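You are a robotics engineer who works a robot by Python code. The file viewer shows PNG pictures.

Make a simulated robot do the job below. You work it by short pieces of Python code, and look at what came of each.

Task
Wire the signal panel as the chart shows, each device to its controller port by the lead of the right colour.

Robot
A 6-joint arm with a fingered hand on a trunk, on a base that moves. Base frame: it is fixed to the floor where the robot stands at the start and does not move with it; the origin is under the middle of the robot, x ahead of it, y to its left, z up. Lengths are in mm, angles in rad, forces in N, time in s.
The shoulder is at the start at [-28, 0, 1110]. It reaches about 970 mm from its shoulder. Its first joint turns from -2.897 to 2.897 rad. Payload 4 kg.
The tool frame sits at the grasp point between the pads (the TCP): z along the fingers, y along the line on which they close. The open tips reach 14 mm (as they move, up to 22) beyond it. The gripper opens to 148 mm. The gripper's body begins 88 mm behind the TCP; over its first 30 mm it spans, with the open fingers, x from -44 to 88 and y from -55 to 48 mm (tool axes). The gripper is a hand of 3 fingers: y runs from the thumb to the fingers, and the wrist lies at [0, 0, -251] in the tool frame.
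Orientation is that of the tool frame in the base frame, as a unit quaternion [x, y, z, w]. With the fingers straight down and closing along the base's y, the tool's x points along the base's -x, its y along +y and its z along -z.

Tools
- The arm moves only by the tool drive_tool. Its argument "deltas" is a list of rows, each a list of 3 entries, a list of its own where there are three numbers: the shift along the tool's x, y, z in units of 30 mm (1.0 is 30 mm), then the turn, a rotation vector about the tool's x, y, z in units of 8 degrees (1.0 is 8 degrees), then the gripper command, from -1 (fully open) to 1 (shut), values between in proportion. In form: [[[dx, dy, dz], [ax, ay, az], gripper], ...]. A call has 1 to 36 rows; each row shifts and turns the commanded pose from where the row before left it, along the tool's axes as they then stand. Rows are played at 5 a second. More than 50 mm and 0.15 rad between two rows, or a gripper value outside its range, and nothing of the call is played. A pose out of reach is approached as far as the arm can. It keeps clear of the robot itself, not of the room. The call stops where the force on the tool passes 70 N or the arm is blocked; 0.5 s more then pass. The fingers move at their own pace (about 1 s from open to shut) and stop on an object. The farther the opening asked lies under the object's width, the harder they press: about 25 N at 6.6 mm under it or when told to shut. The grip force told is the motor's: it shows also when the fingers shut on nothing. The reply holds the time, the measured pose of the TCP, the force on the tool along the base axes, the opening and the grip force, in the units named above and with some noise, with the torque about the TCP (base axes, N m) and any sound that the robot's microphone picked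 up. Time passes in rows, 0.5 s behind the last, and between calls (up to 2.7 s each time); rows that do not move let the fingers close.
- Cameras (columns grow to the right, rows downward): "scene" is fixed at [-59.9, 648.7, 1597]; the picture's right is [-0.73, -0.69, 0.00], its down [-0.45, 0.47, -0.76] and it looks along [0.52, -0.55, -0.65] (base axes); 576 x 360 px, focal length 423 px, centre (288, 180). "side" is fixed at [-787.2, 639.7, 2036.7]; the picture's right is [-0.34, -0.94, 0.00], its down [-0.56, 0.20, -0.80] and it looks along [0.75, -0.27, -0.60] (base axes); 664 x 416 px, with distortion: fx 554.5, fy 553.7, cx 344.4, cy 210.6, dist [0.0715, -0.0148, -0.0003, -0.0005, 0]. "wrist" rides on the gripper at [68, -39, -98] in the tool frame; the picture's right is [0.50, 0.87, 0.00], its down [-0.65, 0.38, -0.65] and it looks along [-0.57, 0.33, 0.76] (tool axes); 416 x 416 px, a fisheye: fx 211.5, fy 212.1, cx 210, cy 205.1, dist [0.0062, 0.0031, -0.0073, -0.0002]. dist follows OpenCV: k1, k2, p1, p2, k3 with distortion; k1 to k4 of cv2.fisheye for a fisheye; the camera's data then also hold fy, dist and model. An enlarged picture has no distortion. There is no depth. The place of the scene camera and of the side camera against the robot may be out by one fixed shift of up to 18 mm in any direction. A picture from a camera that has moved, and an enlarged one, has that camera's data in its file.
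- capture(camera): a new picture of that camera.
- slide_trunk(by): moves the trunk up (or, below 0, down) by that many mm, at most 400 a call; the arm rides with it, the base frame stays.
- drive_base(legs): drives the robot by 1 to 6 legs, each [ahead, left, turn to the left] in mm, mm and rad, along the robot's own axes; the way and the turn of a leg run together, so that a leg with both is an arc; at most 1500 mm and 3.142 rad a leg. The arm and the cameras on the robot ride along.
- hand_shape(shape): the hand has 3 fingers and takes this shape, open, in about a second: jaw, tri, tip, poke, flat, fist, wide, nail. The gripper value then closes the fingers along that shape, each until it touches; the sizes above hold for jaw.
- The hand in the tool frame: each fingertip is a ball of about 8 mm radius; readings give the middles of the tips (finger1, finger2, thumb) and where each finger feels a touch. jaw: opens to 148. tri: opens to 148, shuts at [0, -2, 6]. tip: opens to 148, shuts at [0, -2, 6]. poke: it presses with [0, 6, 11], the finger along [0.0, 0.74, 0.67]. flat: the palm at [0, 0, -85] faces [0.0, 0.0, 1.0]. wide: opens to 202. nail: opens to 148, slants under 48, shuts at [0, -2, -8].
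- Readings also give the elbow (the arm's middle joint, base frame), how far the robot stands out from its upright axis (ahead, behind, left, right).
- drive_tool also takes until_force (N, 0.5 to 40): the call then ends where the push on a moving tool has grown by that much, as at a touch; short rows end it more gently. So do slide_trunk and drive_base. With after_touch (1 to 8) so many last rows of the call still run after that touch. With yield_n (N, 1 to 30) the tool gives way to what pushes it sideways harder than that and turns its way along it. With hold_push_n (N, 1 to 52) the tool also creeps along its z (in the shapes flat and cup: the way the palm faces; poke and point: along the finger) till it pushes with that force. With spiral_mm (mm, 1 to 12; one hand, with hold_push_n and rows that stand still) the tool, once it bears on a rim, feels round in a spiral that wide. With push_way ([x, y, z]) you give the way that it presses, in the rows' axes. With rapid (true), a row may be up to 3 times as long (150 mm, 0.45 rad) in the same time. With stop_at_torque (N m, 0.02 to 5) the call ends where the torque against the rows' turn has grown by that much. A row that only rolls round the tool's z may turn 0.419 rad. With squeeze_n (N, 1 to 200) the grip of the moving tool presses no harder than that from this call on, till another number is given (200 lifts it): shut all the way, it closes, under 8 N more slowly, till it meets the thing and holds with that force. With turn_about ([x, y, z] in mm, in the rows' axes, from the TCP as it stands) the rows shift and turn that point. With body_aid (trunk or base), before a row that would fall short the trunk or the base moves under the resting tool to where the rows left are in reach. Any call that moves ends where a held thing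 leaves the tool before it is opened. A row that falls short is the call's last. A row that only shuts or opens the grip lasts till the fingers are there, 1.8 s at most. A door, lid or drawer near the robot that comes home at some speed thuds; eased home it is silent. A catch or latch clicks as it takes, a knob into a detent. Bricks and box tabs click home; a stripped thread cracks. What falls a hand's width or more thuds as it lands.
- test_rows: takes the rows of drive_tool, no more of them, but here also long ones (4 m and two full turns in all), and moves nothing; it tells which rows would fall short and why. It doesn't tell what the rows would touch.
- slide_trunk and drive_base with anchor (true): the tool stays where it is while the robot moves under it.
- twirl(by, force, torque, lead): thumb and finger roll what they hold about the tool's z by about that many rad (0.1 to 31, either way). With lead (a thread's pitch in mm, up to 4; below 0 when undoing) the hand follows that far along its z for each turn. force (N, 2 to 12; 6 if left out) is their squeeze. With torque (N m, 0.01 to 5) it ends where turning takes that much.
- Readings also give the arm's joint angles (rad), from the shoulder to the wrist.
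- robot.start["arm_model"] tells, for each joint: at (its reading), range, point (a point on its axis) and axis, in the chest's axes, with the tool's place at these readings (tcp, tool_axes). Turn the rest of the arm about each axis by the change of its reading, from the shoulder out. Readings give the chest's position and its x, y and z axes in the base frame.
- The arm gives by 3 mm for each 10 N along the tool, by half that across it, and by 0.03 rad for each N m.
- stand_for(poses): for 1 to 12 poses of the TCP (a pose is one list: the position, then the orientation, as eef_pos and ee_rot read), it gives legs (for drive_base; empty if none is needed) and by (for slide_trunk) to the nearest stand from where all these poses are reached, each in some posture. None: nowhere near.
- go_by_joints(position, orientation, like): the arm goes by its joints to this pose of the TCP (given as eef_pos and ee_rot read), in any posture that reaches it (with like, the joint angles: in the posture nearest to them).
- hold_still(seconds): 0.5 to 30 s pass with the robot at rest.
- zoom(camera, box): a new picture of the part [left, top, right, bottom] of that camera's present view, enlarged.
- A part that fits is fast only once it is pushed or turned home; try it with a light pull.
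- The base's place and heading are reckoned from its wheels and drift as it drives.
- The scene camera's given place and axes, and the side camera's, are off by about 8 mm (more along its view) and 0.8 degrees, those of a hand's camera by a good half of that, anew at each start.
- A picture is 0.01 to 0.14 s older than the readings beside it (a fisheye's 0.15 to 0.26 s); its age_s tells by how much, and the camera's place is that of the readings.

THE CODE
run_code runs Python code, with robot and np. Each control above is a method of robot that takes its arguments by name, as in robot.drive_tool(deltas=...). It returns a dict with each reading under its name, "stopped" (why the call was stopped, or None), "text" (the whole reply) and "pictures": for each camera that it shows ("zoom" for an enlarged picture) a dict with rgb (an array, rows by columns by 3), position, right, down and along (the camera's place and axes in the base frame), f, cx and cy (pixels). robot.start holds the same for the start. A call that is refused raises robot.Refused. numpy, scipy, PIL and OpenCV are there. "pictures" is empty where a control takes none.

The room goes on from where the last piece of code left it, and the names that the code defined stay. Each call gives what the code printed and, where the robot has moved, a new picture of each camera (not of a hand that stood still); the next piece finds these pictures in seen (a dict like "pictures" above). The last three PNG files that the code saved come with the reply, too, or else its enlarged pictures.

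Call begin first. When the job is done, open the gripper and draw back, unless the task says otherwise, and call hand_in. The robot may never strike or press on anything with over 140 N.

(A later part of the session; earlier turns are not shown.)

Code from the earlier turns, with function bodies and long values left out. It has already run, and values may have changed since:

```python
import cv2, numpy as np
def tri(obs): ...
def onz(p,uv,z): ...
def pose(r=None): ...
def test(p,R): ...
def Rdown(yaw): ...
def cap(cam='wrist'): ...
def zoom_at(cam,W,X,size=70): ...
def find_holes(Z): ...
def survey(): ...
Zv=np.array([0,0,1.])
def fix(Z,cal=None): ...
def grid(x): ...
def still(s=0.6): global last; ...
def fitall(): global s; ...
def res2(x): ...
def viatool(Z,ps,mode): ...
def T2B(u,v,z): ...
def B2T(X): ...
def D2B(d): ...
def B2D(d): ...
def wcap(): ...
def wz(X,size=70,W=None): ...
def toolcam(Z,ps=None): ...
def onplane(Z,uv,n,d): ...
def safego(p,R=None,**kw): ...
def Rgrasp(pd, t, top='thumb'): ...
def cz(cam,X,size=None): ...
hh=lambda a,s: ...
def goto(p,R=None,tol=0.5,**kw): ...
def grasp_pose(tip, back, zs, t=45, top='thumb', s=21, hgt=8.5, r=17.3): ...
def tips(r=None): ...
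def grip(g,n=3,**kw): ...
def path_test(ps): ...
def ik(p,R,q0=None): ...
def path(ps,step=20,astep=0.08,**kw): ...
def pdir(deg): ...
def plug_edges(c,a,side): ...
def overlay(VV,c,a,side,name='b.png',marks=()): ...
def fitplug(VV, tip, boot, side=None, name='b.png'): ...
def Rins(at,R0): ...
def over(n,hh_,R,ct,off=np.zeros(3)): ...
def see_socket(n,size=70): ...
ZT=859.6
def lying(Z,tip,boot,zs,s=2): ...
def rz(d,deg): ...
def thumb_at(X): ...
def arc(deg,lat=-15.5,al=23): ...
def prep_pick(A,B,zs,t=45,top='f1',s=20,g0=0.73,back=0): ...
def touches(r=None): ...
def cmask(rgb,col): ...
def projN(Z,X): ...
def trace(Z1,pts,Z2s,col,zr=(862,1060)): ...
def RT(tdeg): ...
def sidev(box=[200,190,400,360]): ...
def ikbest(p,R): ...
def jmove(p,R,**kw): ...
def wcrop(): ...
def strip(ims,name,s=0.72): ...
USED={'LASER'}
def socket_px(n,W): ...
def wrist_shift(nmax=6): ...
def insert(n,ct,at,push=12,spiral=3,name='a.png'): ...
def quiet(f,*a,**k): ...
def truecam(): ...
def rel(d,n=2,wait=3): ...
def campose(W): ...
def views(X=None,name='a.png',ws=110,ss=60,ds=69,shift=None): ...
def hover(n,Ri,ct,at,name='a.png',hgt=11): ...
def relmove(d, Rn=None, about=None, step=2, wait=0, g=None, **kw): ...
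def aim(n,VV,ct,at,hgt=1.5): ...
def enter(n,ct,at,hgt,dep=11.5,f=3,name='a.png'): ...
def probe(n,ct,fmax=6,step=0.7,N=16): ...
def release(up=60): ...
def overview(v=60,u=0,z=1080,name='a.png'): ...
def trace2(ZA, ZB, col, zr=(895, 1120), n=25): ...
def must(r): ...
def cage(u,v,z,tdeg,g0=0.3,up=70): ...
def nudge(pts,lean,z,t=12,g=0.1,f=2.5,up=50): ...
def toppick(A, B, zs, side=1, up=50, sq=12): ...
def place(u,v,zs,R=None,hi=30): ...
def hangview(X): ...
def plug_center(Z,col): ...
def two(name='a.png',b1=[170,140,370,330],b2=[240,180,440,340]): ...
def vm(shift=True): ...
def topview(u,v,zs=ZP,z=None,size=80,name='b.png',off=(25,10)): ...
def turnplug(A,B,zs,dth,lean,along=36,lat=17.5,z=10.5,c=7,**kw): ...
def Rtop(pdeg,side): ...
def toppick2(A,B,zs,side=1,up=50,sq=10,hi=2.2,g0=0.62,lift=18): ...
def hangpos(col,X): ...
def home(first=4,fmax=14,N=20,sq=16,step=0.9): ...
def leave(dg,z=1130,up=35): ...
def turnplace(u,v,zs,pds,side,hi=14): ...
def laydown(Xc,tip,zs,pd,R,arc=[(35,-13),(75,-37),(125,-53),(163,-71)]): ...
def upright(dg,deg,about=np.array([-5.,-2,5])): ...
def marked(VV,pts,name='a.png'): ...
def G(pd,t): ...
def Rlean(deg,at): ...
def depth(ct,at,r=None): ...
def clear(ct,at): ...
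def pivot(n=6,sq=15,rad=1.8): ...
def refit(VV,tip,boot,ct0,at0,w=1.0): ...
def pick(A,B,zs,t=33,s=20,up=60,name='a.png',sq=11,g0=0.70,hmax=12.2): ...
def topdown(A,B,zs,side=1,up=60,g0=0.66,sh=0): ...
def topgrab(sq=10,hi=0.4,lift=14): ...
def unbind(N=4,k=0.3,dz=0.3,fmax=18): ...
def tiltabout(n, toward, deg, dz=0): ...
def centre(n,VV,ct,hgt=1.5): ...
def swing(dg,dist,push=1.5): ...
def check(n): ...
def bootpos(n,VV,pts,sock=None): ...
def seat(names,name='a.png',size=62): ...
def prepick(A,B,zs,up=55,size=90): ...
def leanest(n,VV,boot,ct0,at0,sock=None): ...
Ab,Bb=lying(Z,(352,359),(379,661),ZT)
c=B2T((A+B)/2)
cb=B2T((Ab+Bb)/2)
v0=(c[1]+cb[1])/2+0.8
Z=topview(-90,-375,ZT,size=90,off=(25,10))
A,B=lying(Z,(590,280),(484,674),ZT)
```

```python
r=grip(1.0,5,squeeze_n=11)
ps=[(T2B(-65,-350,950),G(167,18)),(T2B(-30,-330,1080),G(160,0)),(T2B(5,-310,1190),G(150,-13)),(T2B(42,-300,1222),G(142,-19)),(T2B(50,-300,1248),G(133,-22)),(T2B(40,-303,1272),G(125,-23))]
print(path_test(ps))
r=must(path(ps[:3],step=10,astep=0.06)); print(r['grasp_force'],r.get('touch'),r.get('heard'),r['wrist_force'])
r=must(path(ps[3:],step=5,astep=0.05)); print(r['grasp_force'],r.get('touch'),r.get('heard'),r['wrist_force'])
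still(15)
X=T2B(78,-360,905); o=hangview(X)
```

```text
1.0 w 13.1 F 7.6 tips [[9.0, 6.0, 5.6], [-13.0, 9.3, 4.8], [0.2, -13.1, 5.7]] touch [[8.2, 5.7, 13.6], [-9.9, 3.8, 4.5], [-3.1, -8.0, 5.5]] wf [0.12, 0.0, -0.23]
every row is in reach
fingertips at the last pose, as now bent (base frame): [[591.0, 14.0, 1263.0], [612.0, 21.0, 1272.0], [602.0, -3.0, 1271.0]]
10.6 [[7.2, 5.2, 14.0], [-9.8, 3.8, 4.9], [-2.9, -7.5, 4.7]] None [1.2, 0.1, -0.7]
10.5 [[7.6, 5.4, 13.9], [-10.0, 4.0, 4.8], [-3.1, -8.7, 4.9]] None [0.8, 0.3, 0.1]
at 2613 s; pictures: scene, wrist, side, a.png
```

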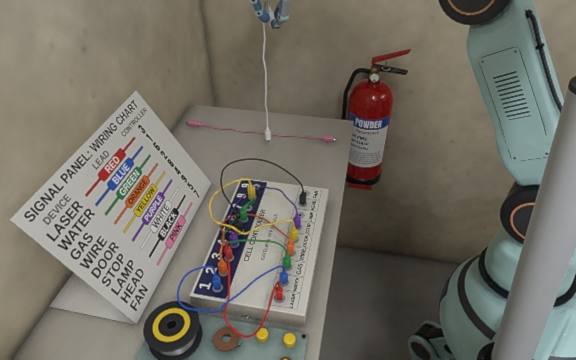

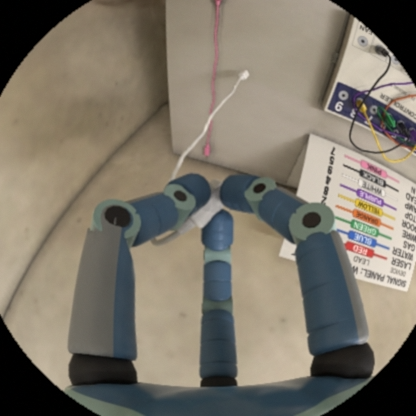

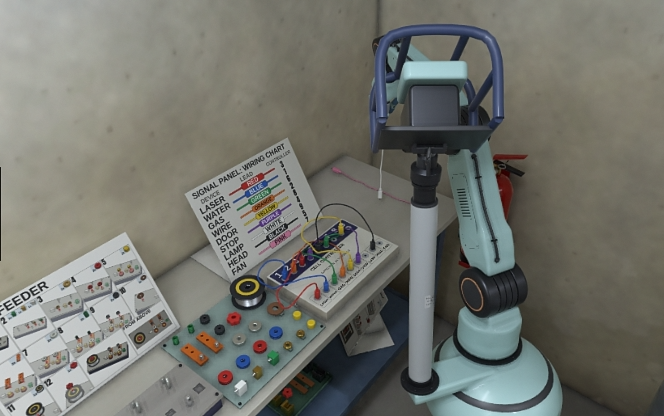

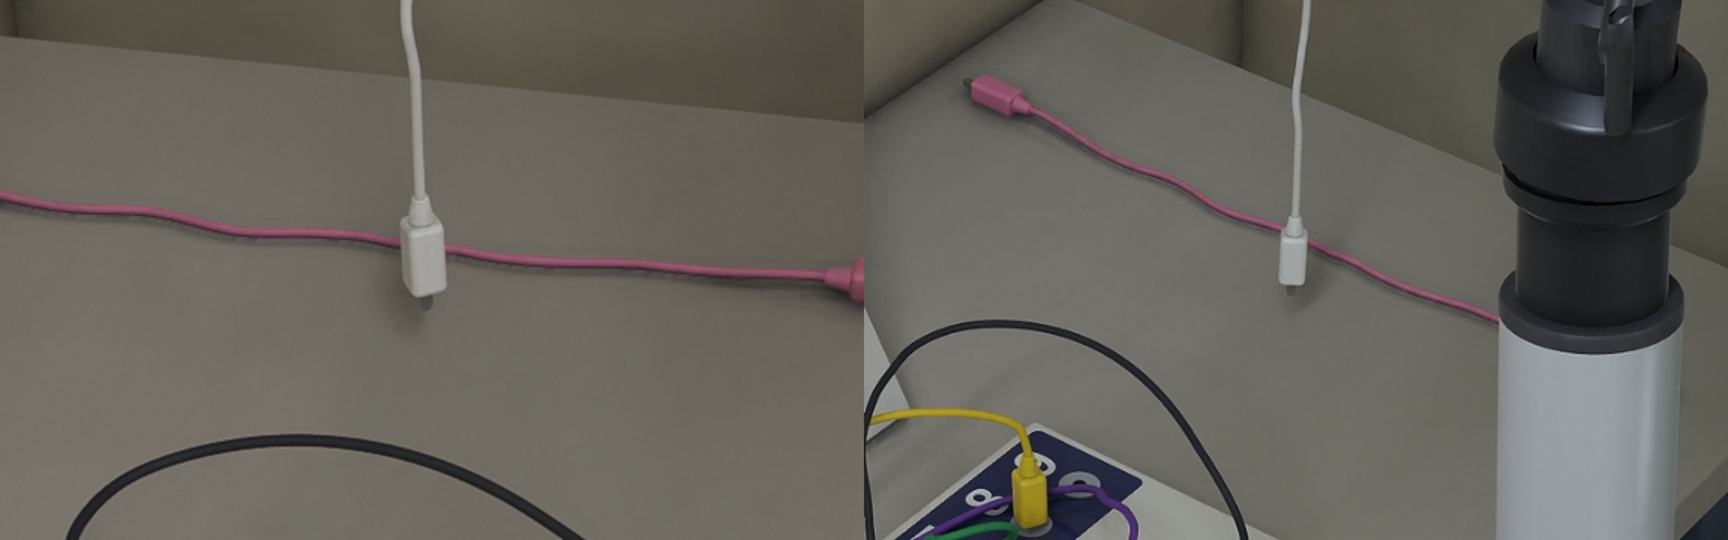

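```python
k=o[1]['rgb'].shape[0]/360
Xc,res=tri([(o[0],np.array([423,255])/1.5),(o[1],np.array([1293-864,258])/1.5*k)]); print(B2T(Xc),res)
R=pose()[1]
laydown(Xc,(68,-378),ZT,108,R)
ps=[(T2B(-50,-105,1115),G(122,-12)),(T2B(-70,-72,1055),G(120,-4)),(T2B(-72,-70,1015),G(120,0))]
r=must(path(ps,step=7,astep=0.06,until_force=4)); print(r['grasp_force'],r.get('touch'),r.get('heard'))
two('a.png',b1=[150,60,400,300],b2=[250,110,470,320])
```

```text
[  81.19 -360.93  911.59] [0.36, 0.36]
[ -23.96 -162.11 1173.8 ] 10.8 None
10.7 [[7.4, 3.7, 14.2], [-10.2, 4.6, 4.9], [-2.6, -8.6, 4.8]] None
at 2630 s; pictures: scene, wrist, side, a.png
```

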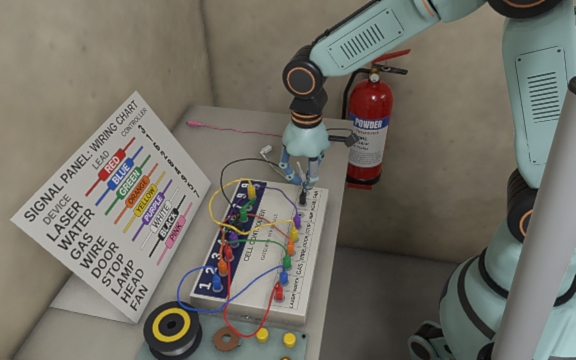

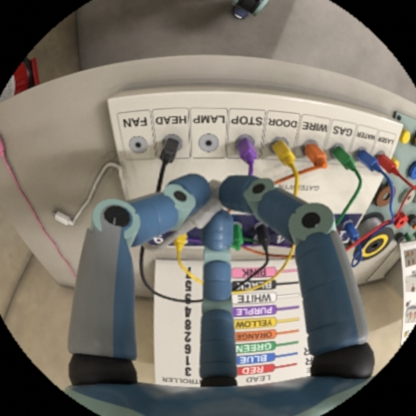

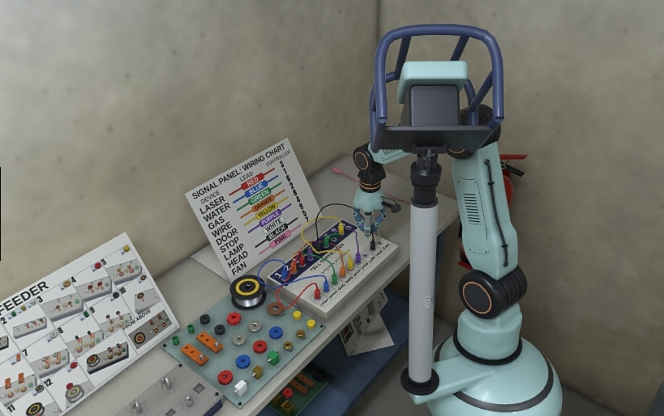

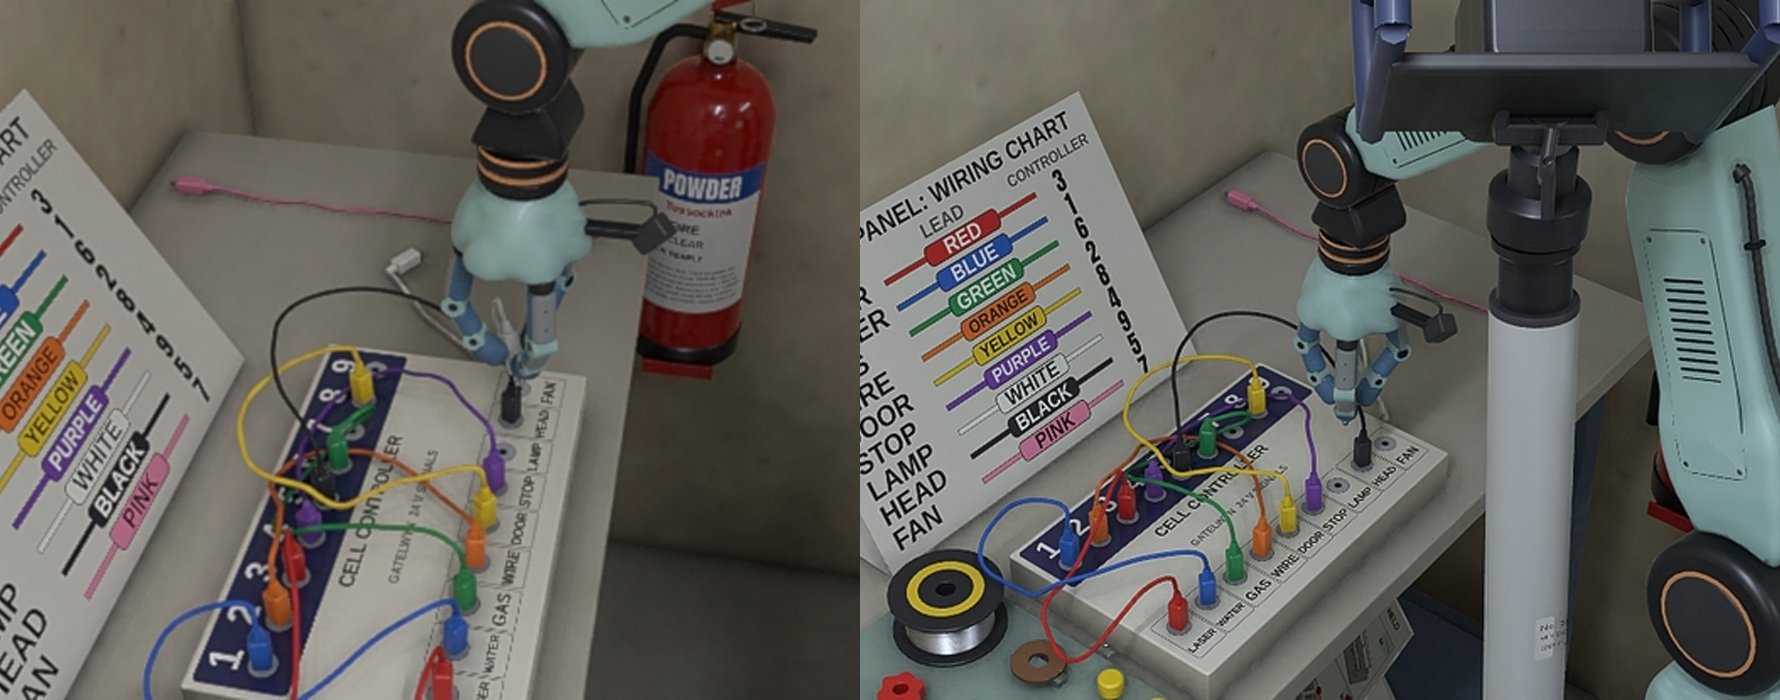

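```python
pivot(6,14,rad=3.0)
VV=vm()
```

```text
1.0 w 13.3 F 14.2 tips [[8.2, 4.8, 4.6], [-12.5, 7.8, 5.0], [0.7, -13.2, 4.6]] touch [[5.3, 5.9, 14.0], [-8.4, 3.6, 5.3], [-3.5, -8.9, 4.9]] wf [0.02, -0.07, -0.15]
1.0 w 12.6 F 13.9 tips [[7.7, 5.1, 5.3], [-11.8, 8.3, 4.9], [-0.5, -12.6, 5.0]] touch [[5.6, 5.2, 14.5], [-10.2, 4.7, 4.8], [-2.9, -7.6, 5.6]] wf [0.23, -0.07, -0.1]
1.0 w 12.4 F 13.6 tips [[2.3, 1.0, 0.7], [-12.0, 7.6, 5.9], [-1.0, -13.1, 5.1]] touch [[-1.0, 0.2, 8.4], [-10.5, 4.7, 5.1], [-3.2, -8.5, 5.0]] wf [-0.03, 0.0, -0.03]
wrist shift [-1.11  0.05  0.4 ] ['LAMP', 'FAN'] res 0.09
marks [[[226, 194], [499, 480]], [[950, 352], [775, 310]], [[1553, 357], [1370, 266]]]
at 2637 s; pictures: scene, wrist, side, b.png, a.png
```

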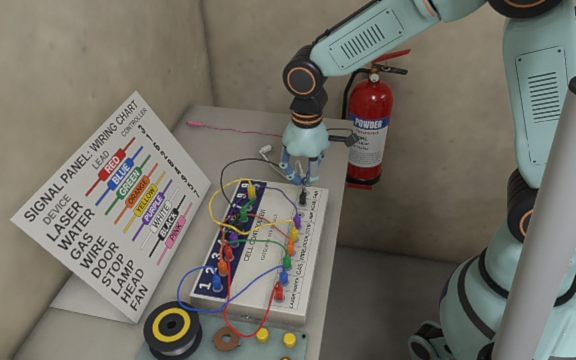

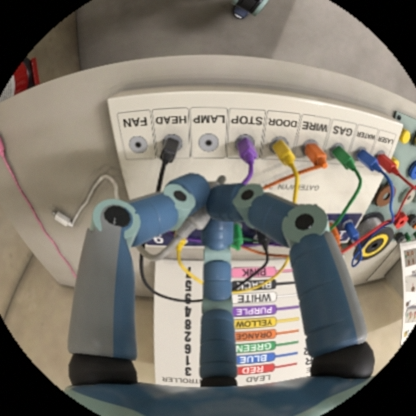

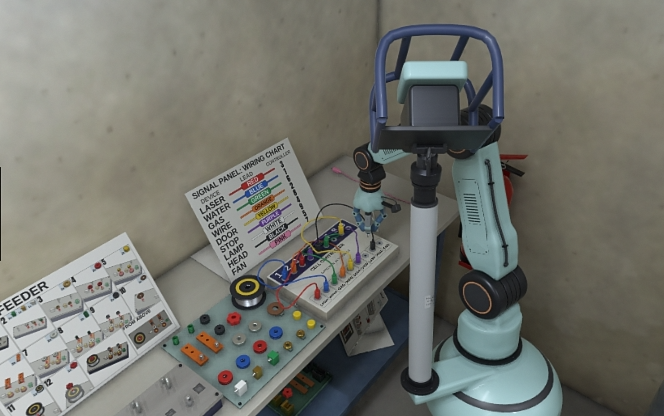

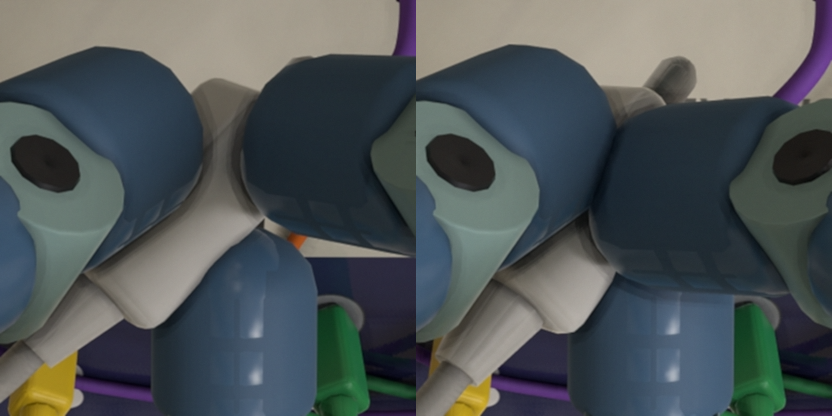

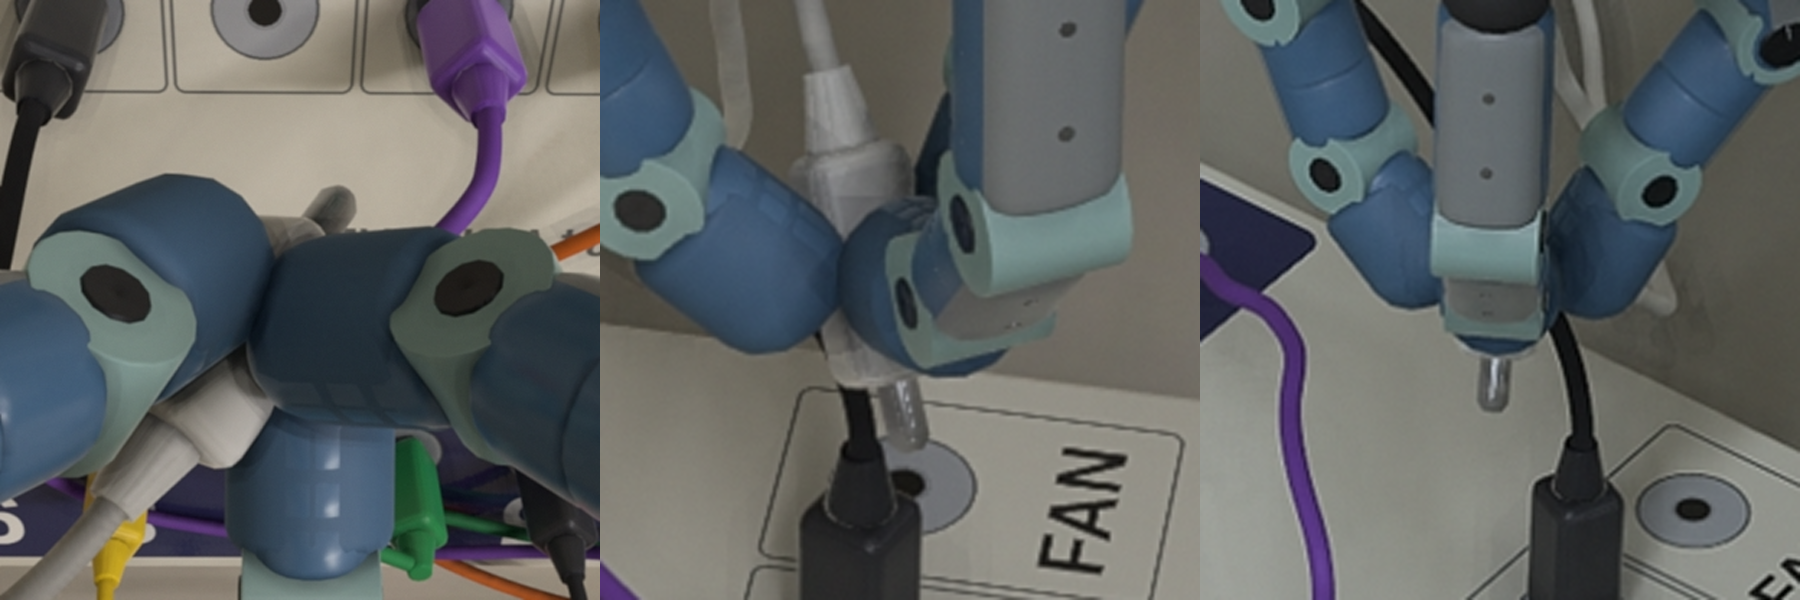

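```python
ct,at=fitplug(VV,[(338,202),(909,432),(1493,398)],[(112,504),(826,72)],name=None); clear(ct,at)
n='LAMP'; dg=133; Ri=G(dg,-25); print(B2D(Ri@at))
ps=[(over(n,55,Ri,ct,D2B([-10,0,0])),Ri),(over(n,20,Ri,ct,D2B([-4,0,0])),Ri)]
r=must(path(ps,step=5,astep=0.05,until_force=3)); print(r['grasp_force'],r.get('touch'))
VV=hover(n,Ri,ct,at,hgt=9)
```

```text
tip(tool) [ 4.43  3.47 27.47] axis(tool) [0.56 0.31 0.77] alpha 39.7 | tip(table) [-76.44 -67.11 988.28] axis [-0.33  0.55 -0.77] res 0.53
top ball height 15.0 joint 5.5
[-0.18  0.18 -0.97]
10.2 [[-2.6, 2.5, 10.0], [-8.9, 4.1, 4.9], [-2.9, -8.3, 4.3]]
wrist shift [ 0.28  0.36 -0.32] ['LAMP', 'FAN'] res 0.01
grip 13.7 [[-3.4, 1.7, 8.4], [-9.4, 4.9, 6.0], [-2.6, -8.1, 5.6]] tip-socket [-2.74 -2.25 12.1 ] axis [-0.18  0.18 -0.97]
marks [[[334, 212], [129, 487]], [[886, 391], [836, 91]], [[1495, 372], [1491, 131]]]
at 2643 s; pictures: scene, wrist, side, a.png
```

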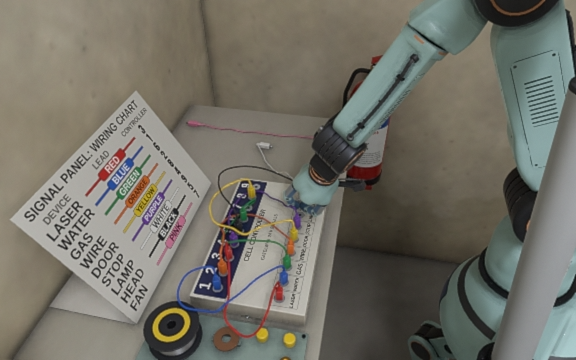

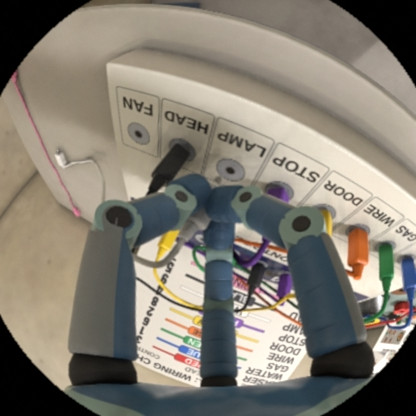

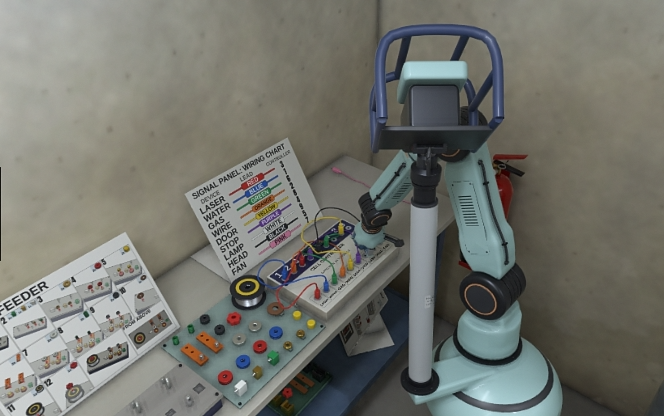

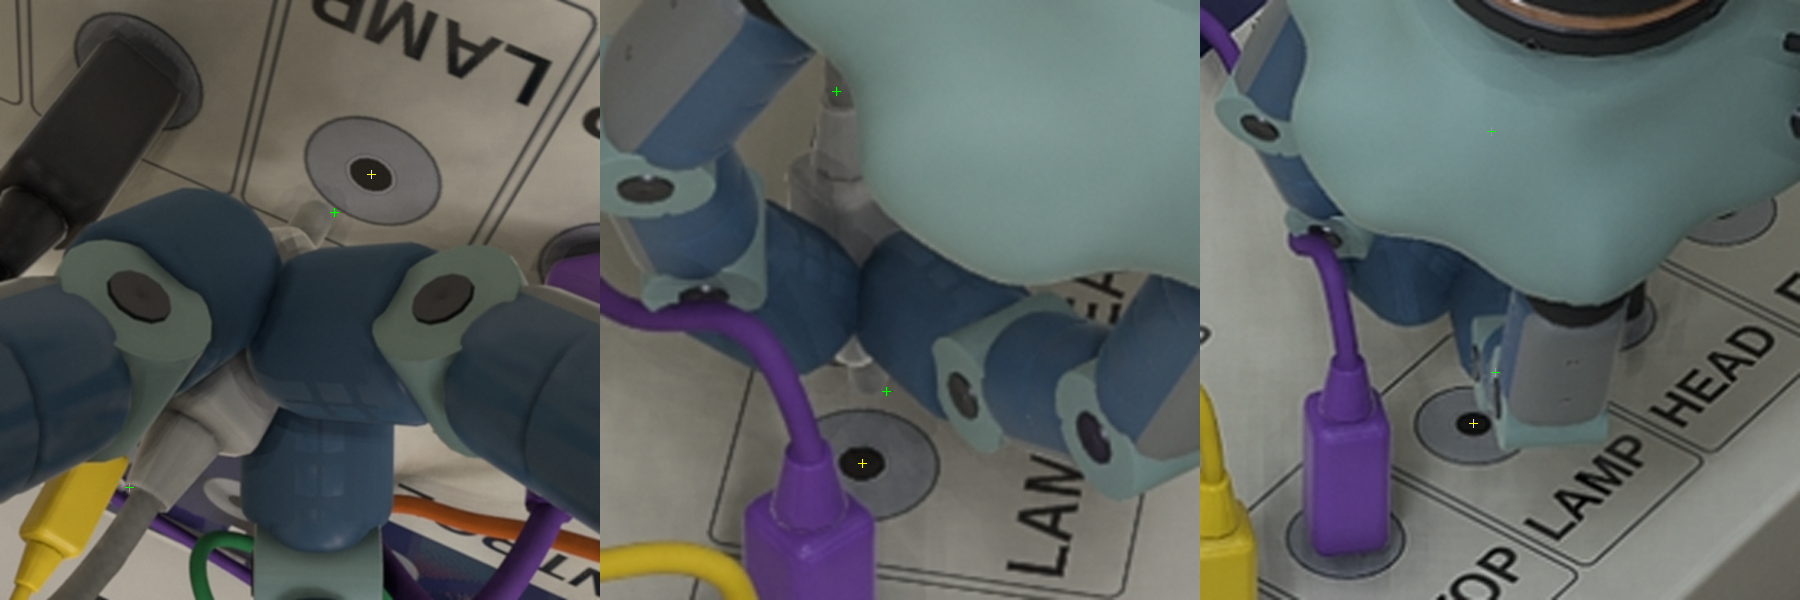

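```python
ct,at=refit(VV,[(316,212),(862,380)],[(146,499),(840,103)],ct,at)
hg=centre(n,VV,ct)
VV=enter(n,ct,at,hg,dep=6,f=2.5,name='b.png')
a=B2D(pose()[1]@at); tl=np.rad2deg(np.arccos(-a[2])); dd=np.rad2deg(np.arctan2(a[1],a[0])); print(tl,dd)
```

```text
tip(tool) [ 1.71  2.14 29.56] axis [0.48 0.24 0.85] alpha 32.2 | tip(table) [-62.96 -81.19 910.86] axis [-0.11  0.07 -0.99] res 1.0
wrist shift [ 0.45 -0.43  0.77] ['LAMP', 'FAN'] res 0.21
tip-socket [0.31 0.62 3.76]
STOPPED: stopped in row 8: the force on the tool changed by as much as was asked; the commanded pose now lies on the row's line, as far along as the tool got
wrist shift [-0.69  0.46 -1.25] ['FAN'] res 0.01
tip-socket [-0.54  0.16  0.27] force [ 0.51 -0.32  0.15] None None 13.7 [[-4.1, 1.6, 9.6], [-9.3, 3.7, 5.1], [-2.8, -8.5, 4.8]]
7.6052606003952015 147.18608704359704
at 2649 s; pictures: scene, wrist, side, b.png
```

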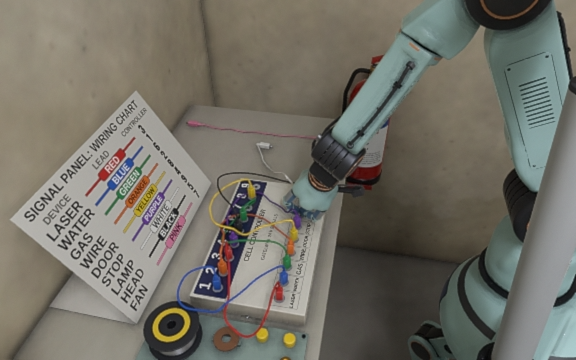

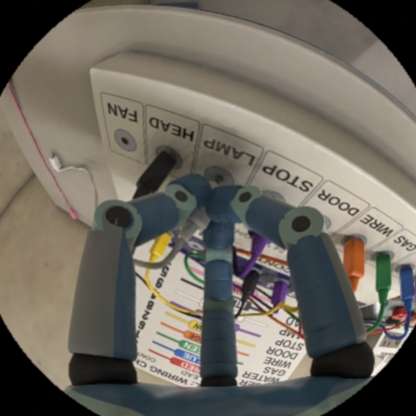

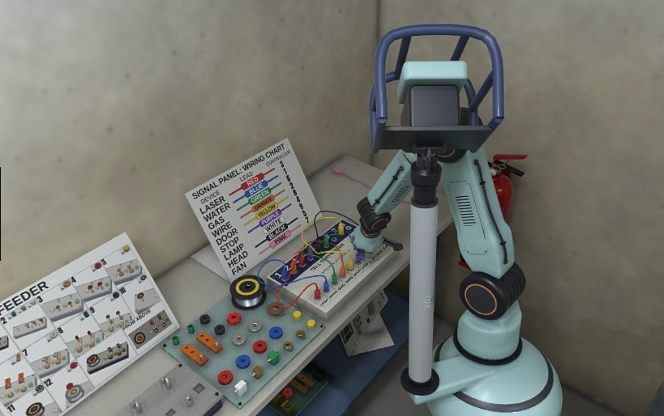

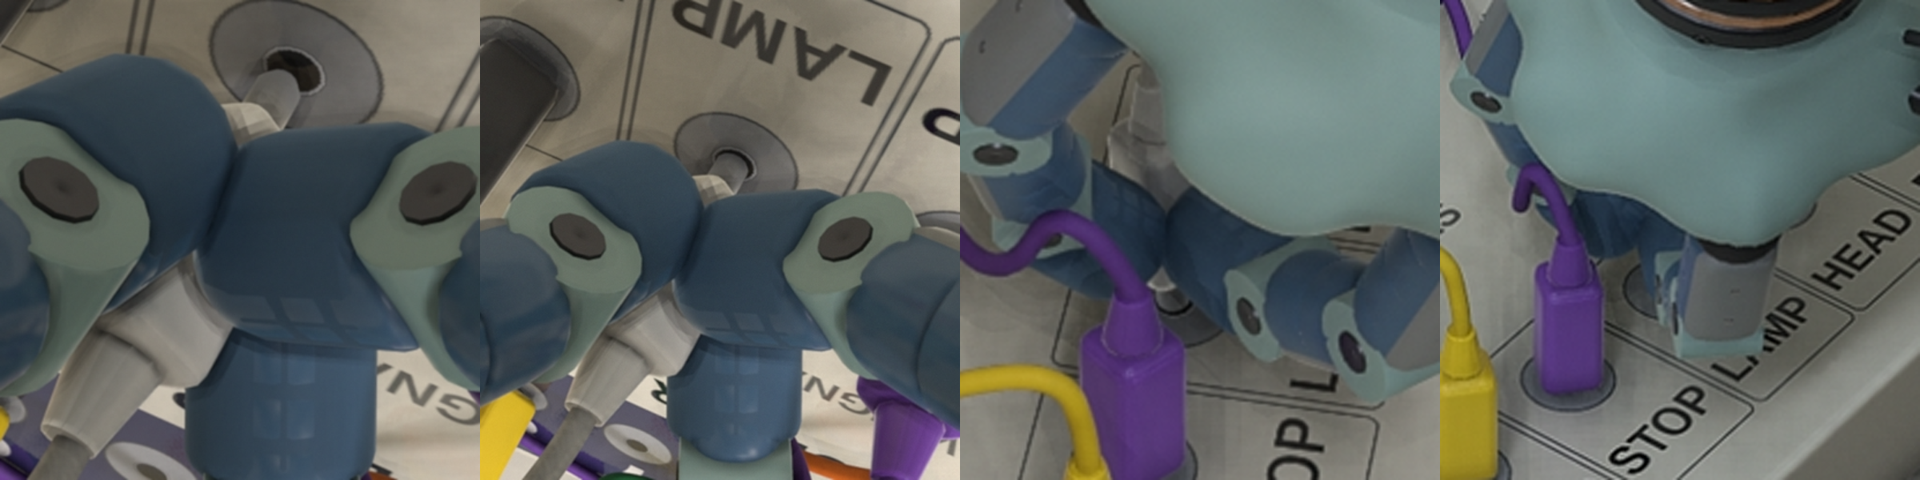

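```python
swing(147,3.5,push=2.0)
VV=check(n)
```

```text
push [-0.07  1.01  4.1 ]
0 [-0.5  0.1  0. ] [1.17 0.39 2.76] None 14.1
1 [-3.   0.6 -0.8] [ 1.85 -0.98  3.39] None 14.3
wrist shift [ 0.08 -0.33  0.41] ['FAN'] res 0.0
at 2652 s; pictures: scene, wrist, side, a.png
```

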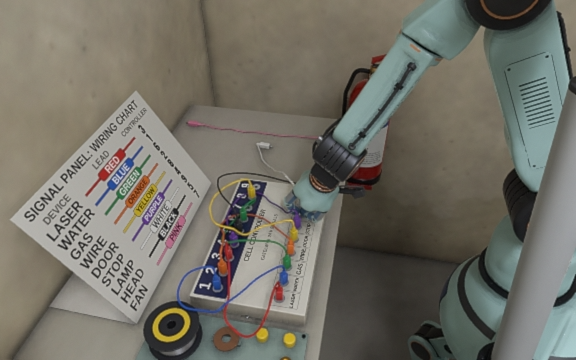

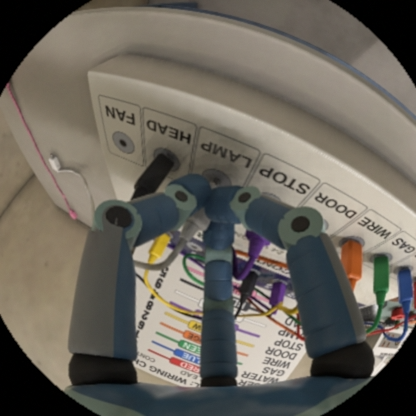

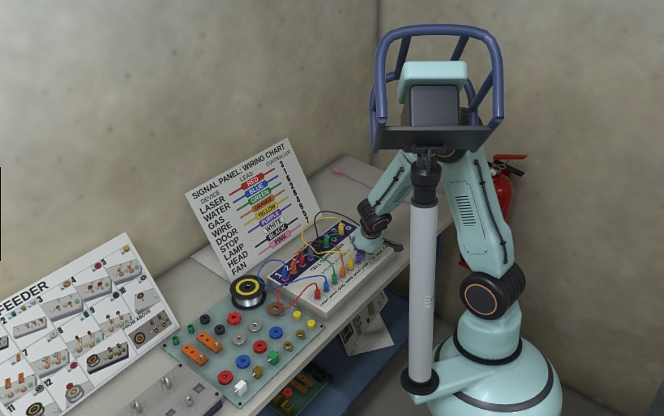

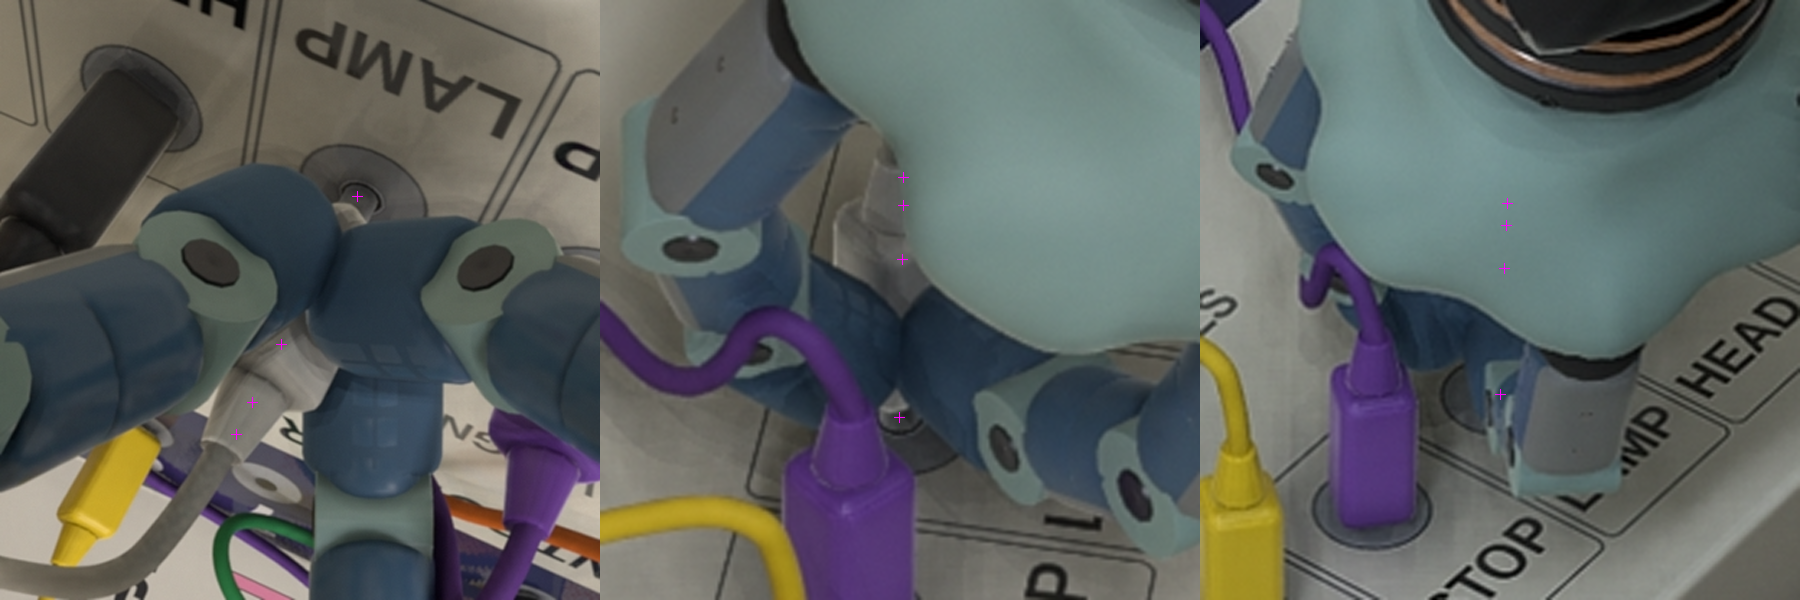

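```python
d=bootpos(n,VV,[(222,450),(892,163)])
r=relmove(pdir(150)*0.7-Zv*0.3,wait=1)
hd=home(first=3.5,sq=15,fmax=13.5)
VV=check(n)
```

```text
boot-socket [ 1.65 -0.66 47.  ] tilt 2.1 toward -22.0 [0.21, 0.21]
first -2.1 [ 1.68 -0.28  7.06] None 14.4 [[-4.9, -0.1, 6.6], [-9.5, 3.9, 4.7], [-2.1, -7.8, 5.0]]
0 -2.6 [1.01 0.03 7.58] None 14.5 [[-4.3, 0.3, 6.7], [-9.0, 4.5, 5.2], [-2.2, -7.8, 5.3]]
1 -0.7 [0.6  0.84 8.85] None 15.1 [[-5.1, -0.2, 6.3], [-9.7, 3.5, 4.6], [-2.2, -8.4, 4.9]]
2 -3.5 [-0.35  0.41 10.32] None 15.4 [[-4.8, 0.1, 7.5], [-9.1, 3.9, 6.1], [-2.5, -8.2, 4.5]]
3 -3.8 [ 0.45  1.14 11.37] None 14.6 [[-5.2, -1.0, 8.0], [-8.5, 3.6, 4.6], [-2.2, -7.4, 5.2]]
4 -4.5 [ 0.34  1.83 13.22] None 14.8 [[-4.9, 0.2, 6.7], [-8.9, 4.7, 4.7], [-1.4, -8.1, 4.9]]
5 -5.9 [ 0.83  1.45 11.57] None 15.5 [[-5.1, 0.2, 7.3], [-9.1, 4.7, 4.9], [-2.0, -8.2, 5.3]]
6 -6.2 [ 0.98  1.88 10.7 ] snap 15.2 [[-5.0, -0.1, 5.9], [-9.0, 3.8, 4.3], [-1.7, -7.5, 4.8]]
wrist shift [-0.52 -0.05 -0.64] ['FAN'] res 0.0
at 2659 s; pictures: scene, wrist, side, a.png
```

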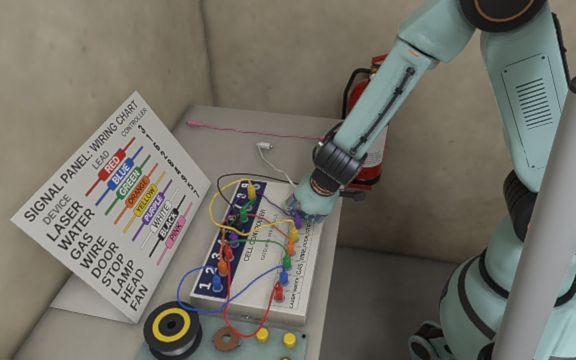

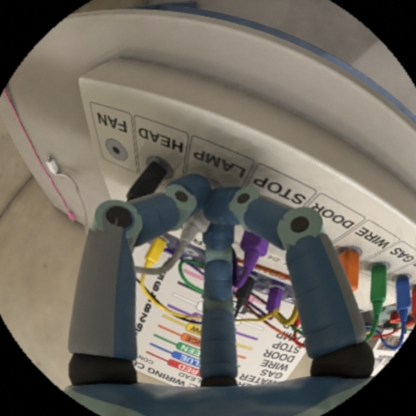

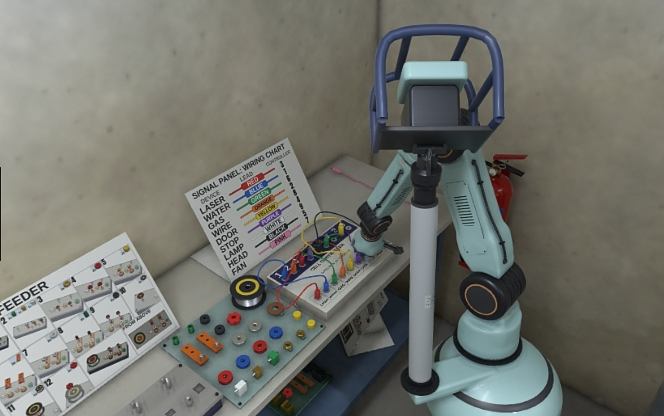

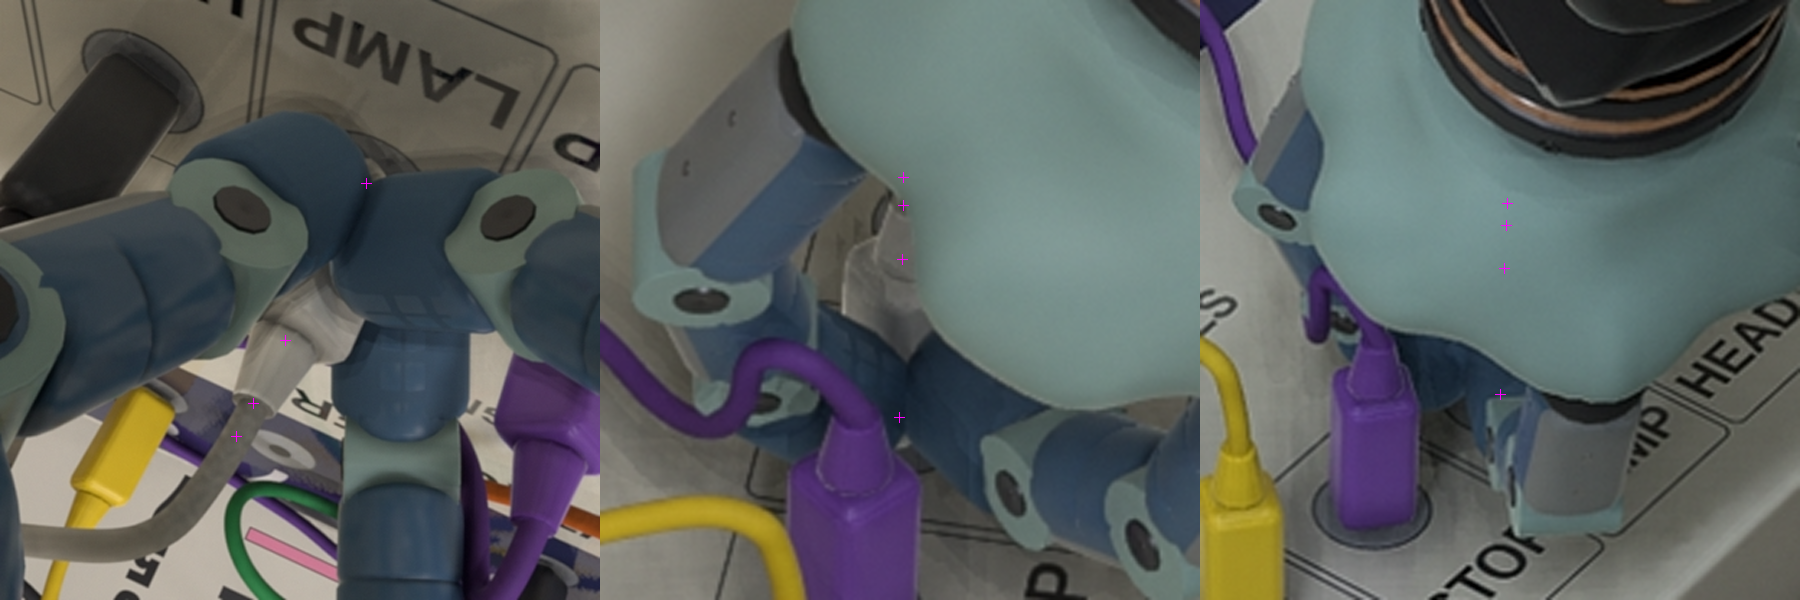

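```python
USED.add('LAMP'); r=leave(133,z=1150)
Z=topview(85,-355,ZT,z=ZT+190,size=130,off=(-25,40))
two('a.png',b1=[190,110,350,250],b2=[290,165,430,295])
```

```text
eased [0.31, 1.48, 2.01] None
0.1 [[15.0, 8.8, 5.8], [-17.4, 11.1, 5.8], [-0.7, -19.4, 6.2]] [[16.3, 10.2, 13.3], None, None] [0.35, -0.01, 1.77] None
None None
None None
None None
at 2680 s; pictures: scene, wrist, side, b.png, a.png
```

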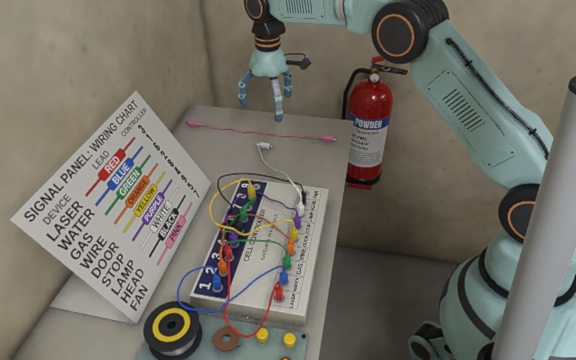

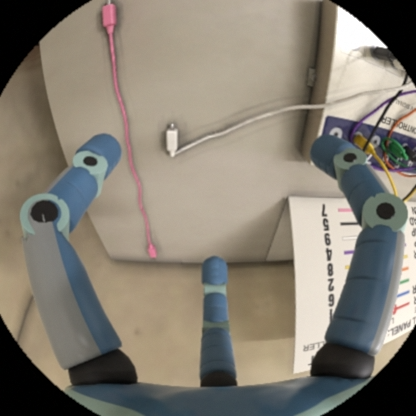

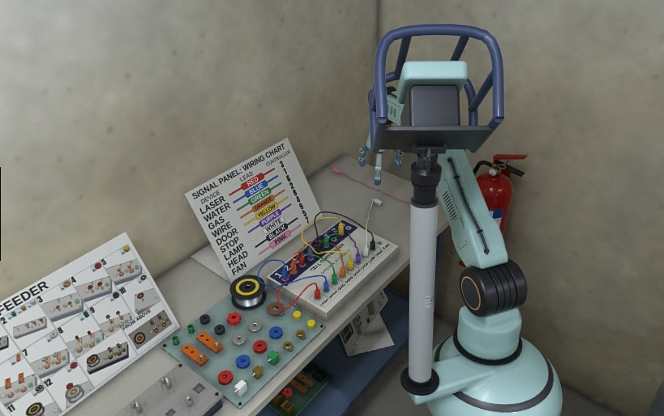

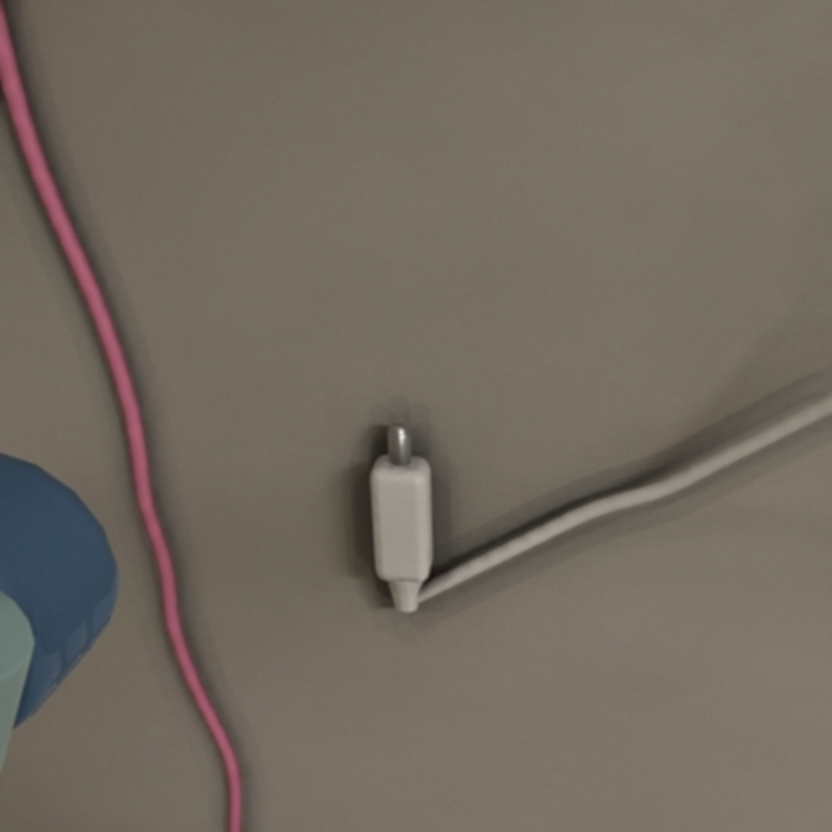

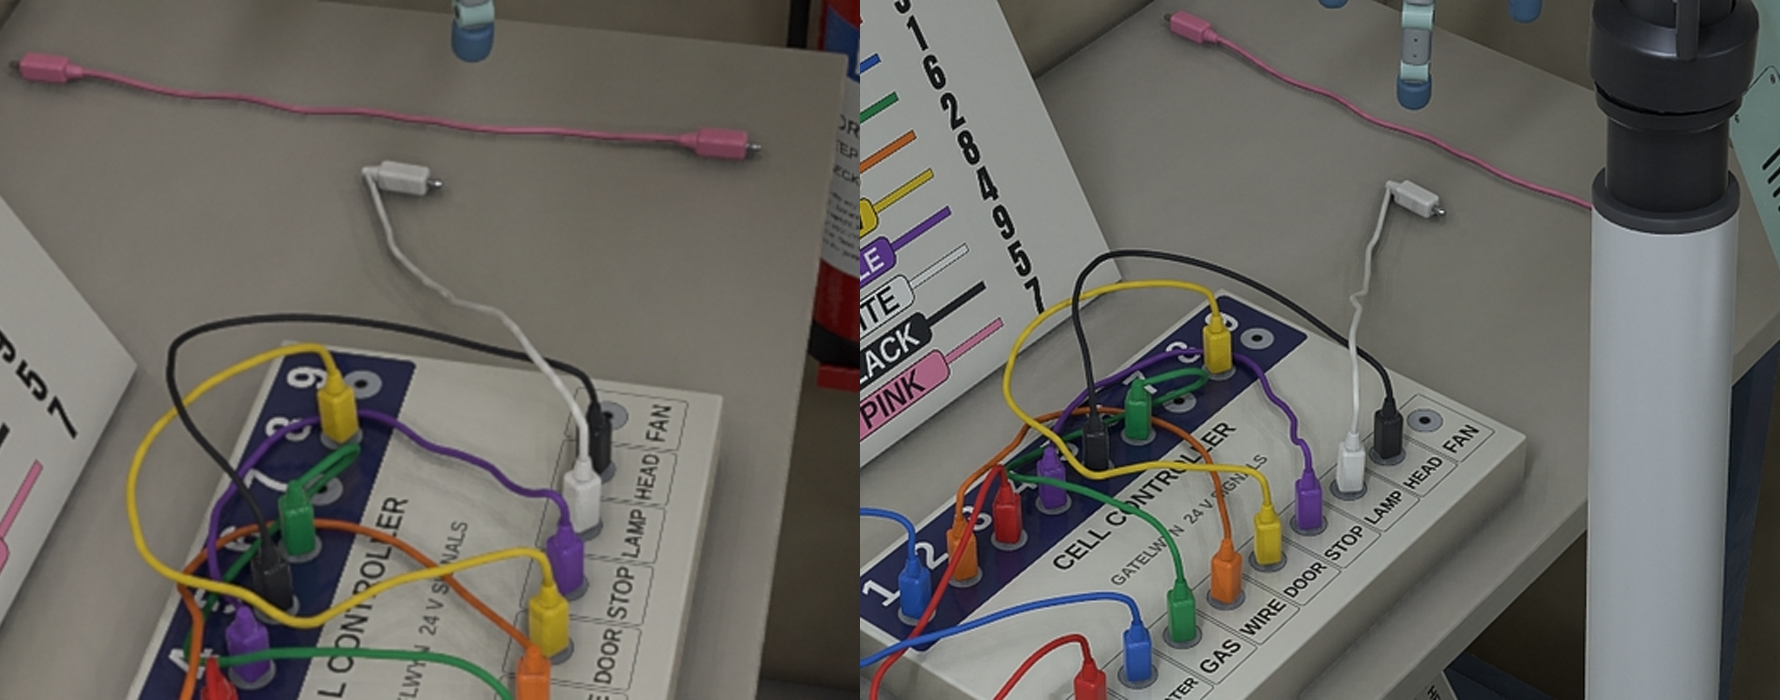

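```python
A,B=lying(Z,(399,424),(407,611),ZT)
c=B2T((A+B)/2)
for px in ((470,573),(540,536),(620,503)): print('cord',B2T(onz(Z,hh(px,2),ZT+7)))
for px in ((130,400),(160,560),(200,690)): print('pink',B2T(onz(Z,hh(px,2),ZT+2)))
for d in (178,210,240):
    for z in (15,80): print(d,z,*ikbest(T2B(c[0],c[1]-6,ZT+z),Rtop(d,-1)))
```

```text
tip [  69.1  -366.96  866.4 ] boot [ 119.63 -370.74  866.4 ] len 50.7 dir 175.7
cord [ 108.21 -352.41  866.6 ]
cord [  97.71 -333.15  866.6 ]
cord [  88.73 -312.18  866.6 ]
pink [  65.16 -433.51  861.6 ]
pink [ 107.07 -437.2   861.6 ]
pink [ 148.1  -436.16  861.6 ]
178 15 [0.03 1.13 0.   0.57 0.   1.3  1.01] 0.0
178 80 [0.03 1.07 0.   0.5  0.   1.43 1.01] 0.0
210 15 [0.03 1.13 0.   0.57 0.   1.3  0.45] 0.0
210 80 [0.03 1.07 0.   0.5  0.   1.43 0.45] 0.0
240 15 [ 0.03  1.13  0.    0.57  0.    1.3  -0.07] 0.0
240 80 [ 0.03  1.07  0.    0.49  0.    1.43 -0.07] 0.0
at 2680 s; pictures: none, as the robot has not moved
```

```python
pd=(A-B)/np.linalg.norm(A-B)
R=topdown(A+pd*2.5,B+pd*2.5,ZT,side=-1,g0=0.62,sh=0.2)
print(tips())
```

```text
ik [0.03 1.11 0.   0.61 0.   1.28 1.05] 0.0
None []
STOPPED: stopped in row 11: the force on the tool changed by as much as was asked; the commanded pose now lies on the row's line, as far along as the tool got
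down [10.38 10.89 10.23] [None, array([  72.2, -381.6,  860.8]), None] [0.9, 0.3, 0.7]
[[ 110.03 -386.24  869.98]
 [  72.   -383.9   870.49]
 [  93.4  -352.26  869.83]]
at 2694 s; pictures: scene, wrist, side, b.png
```

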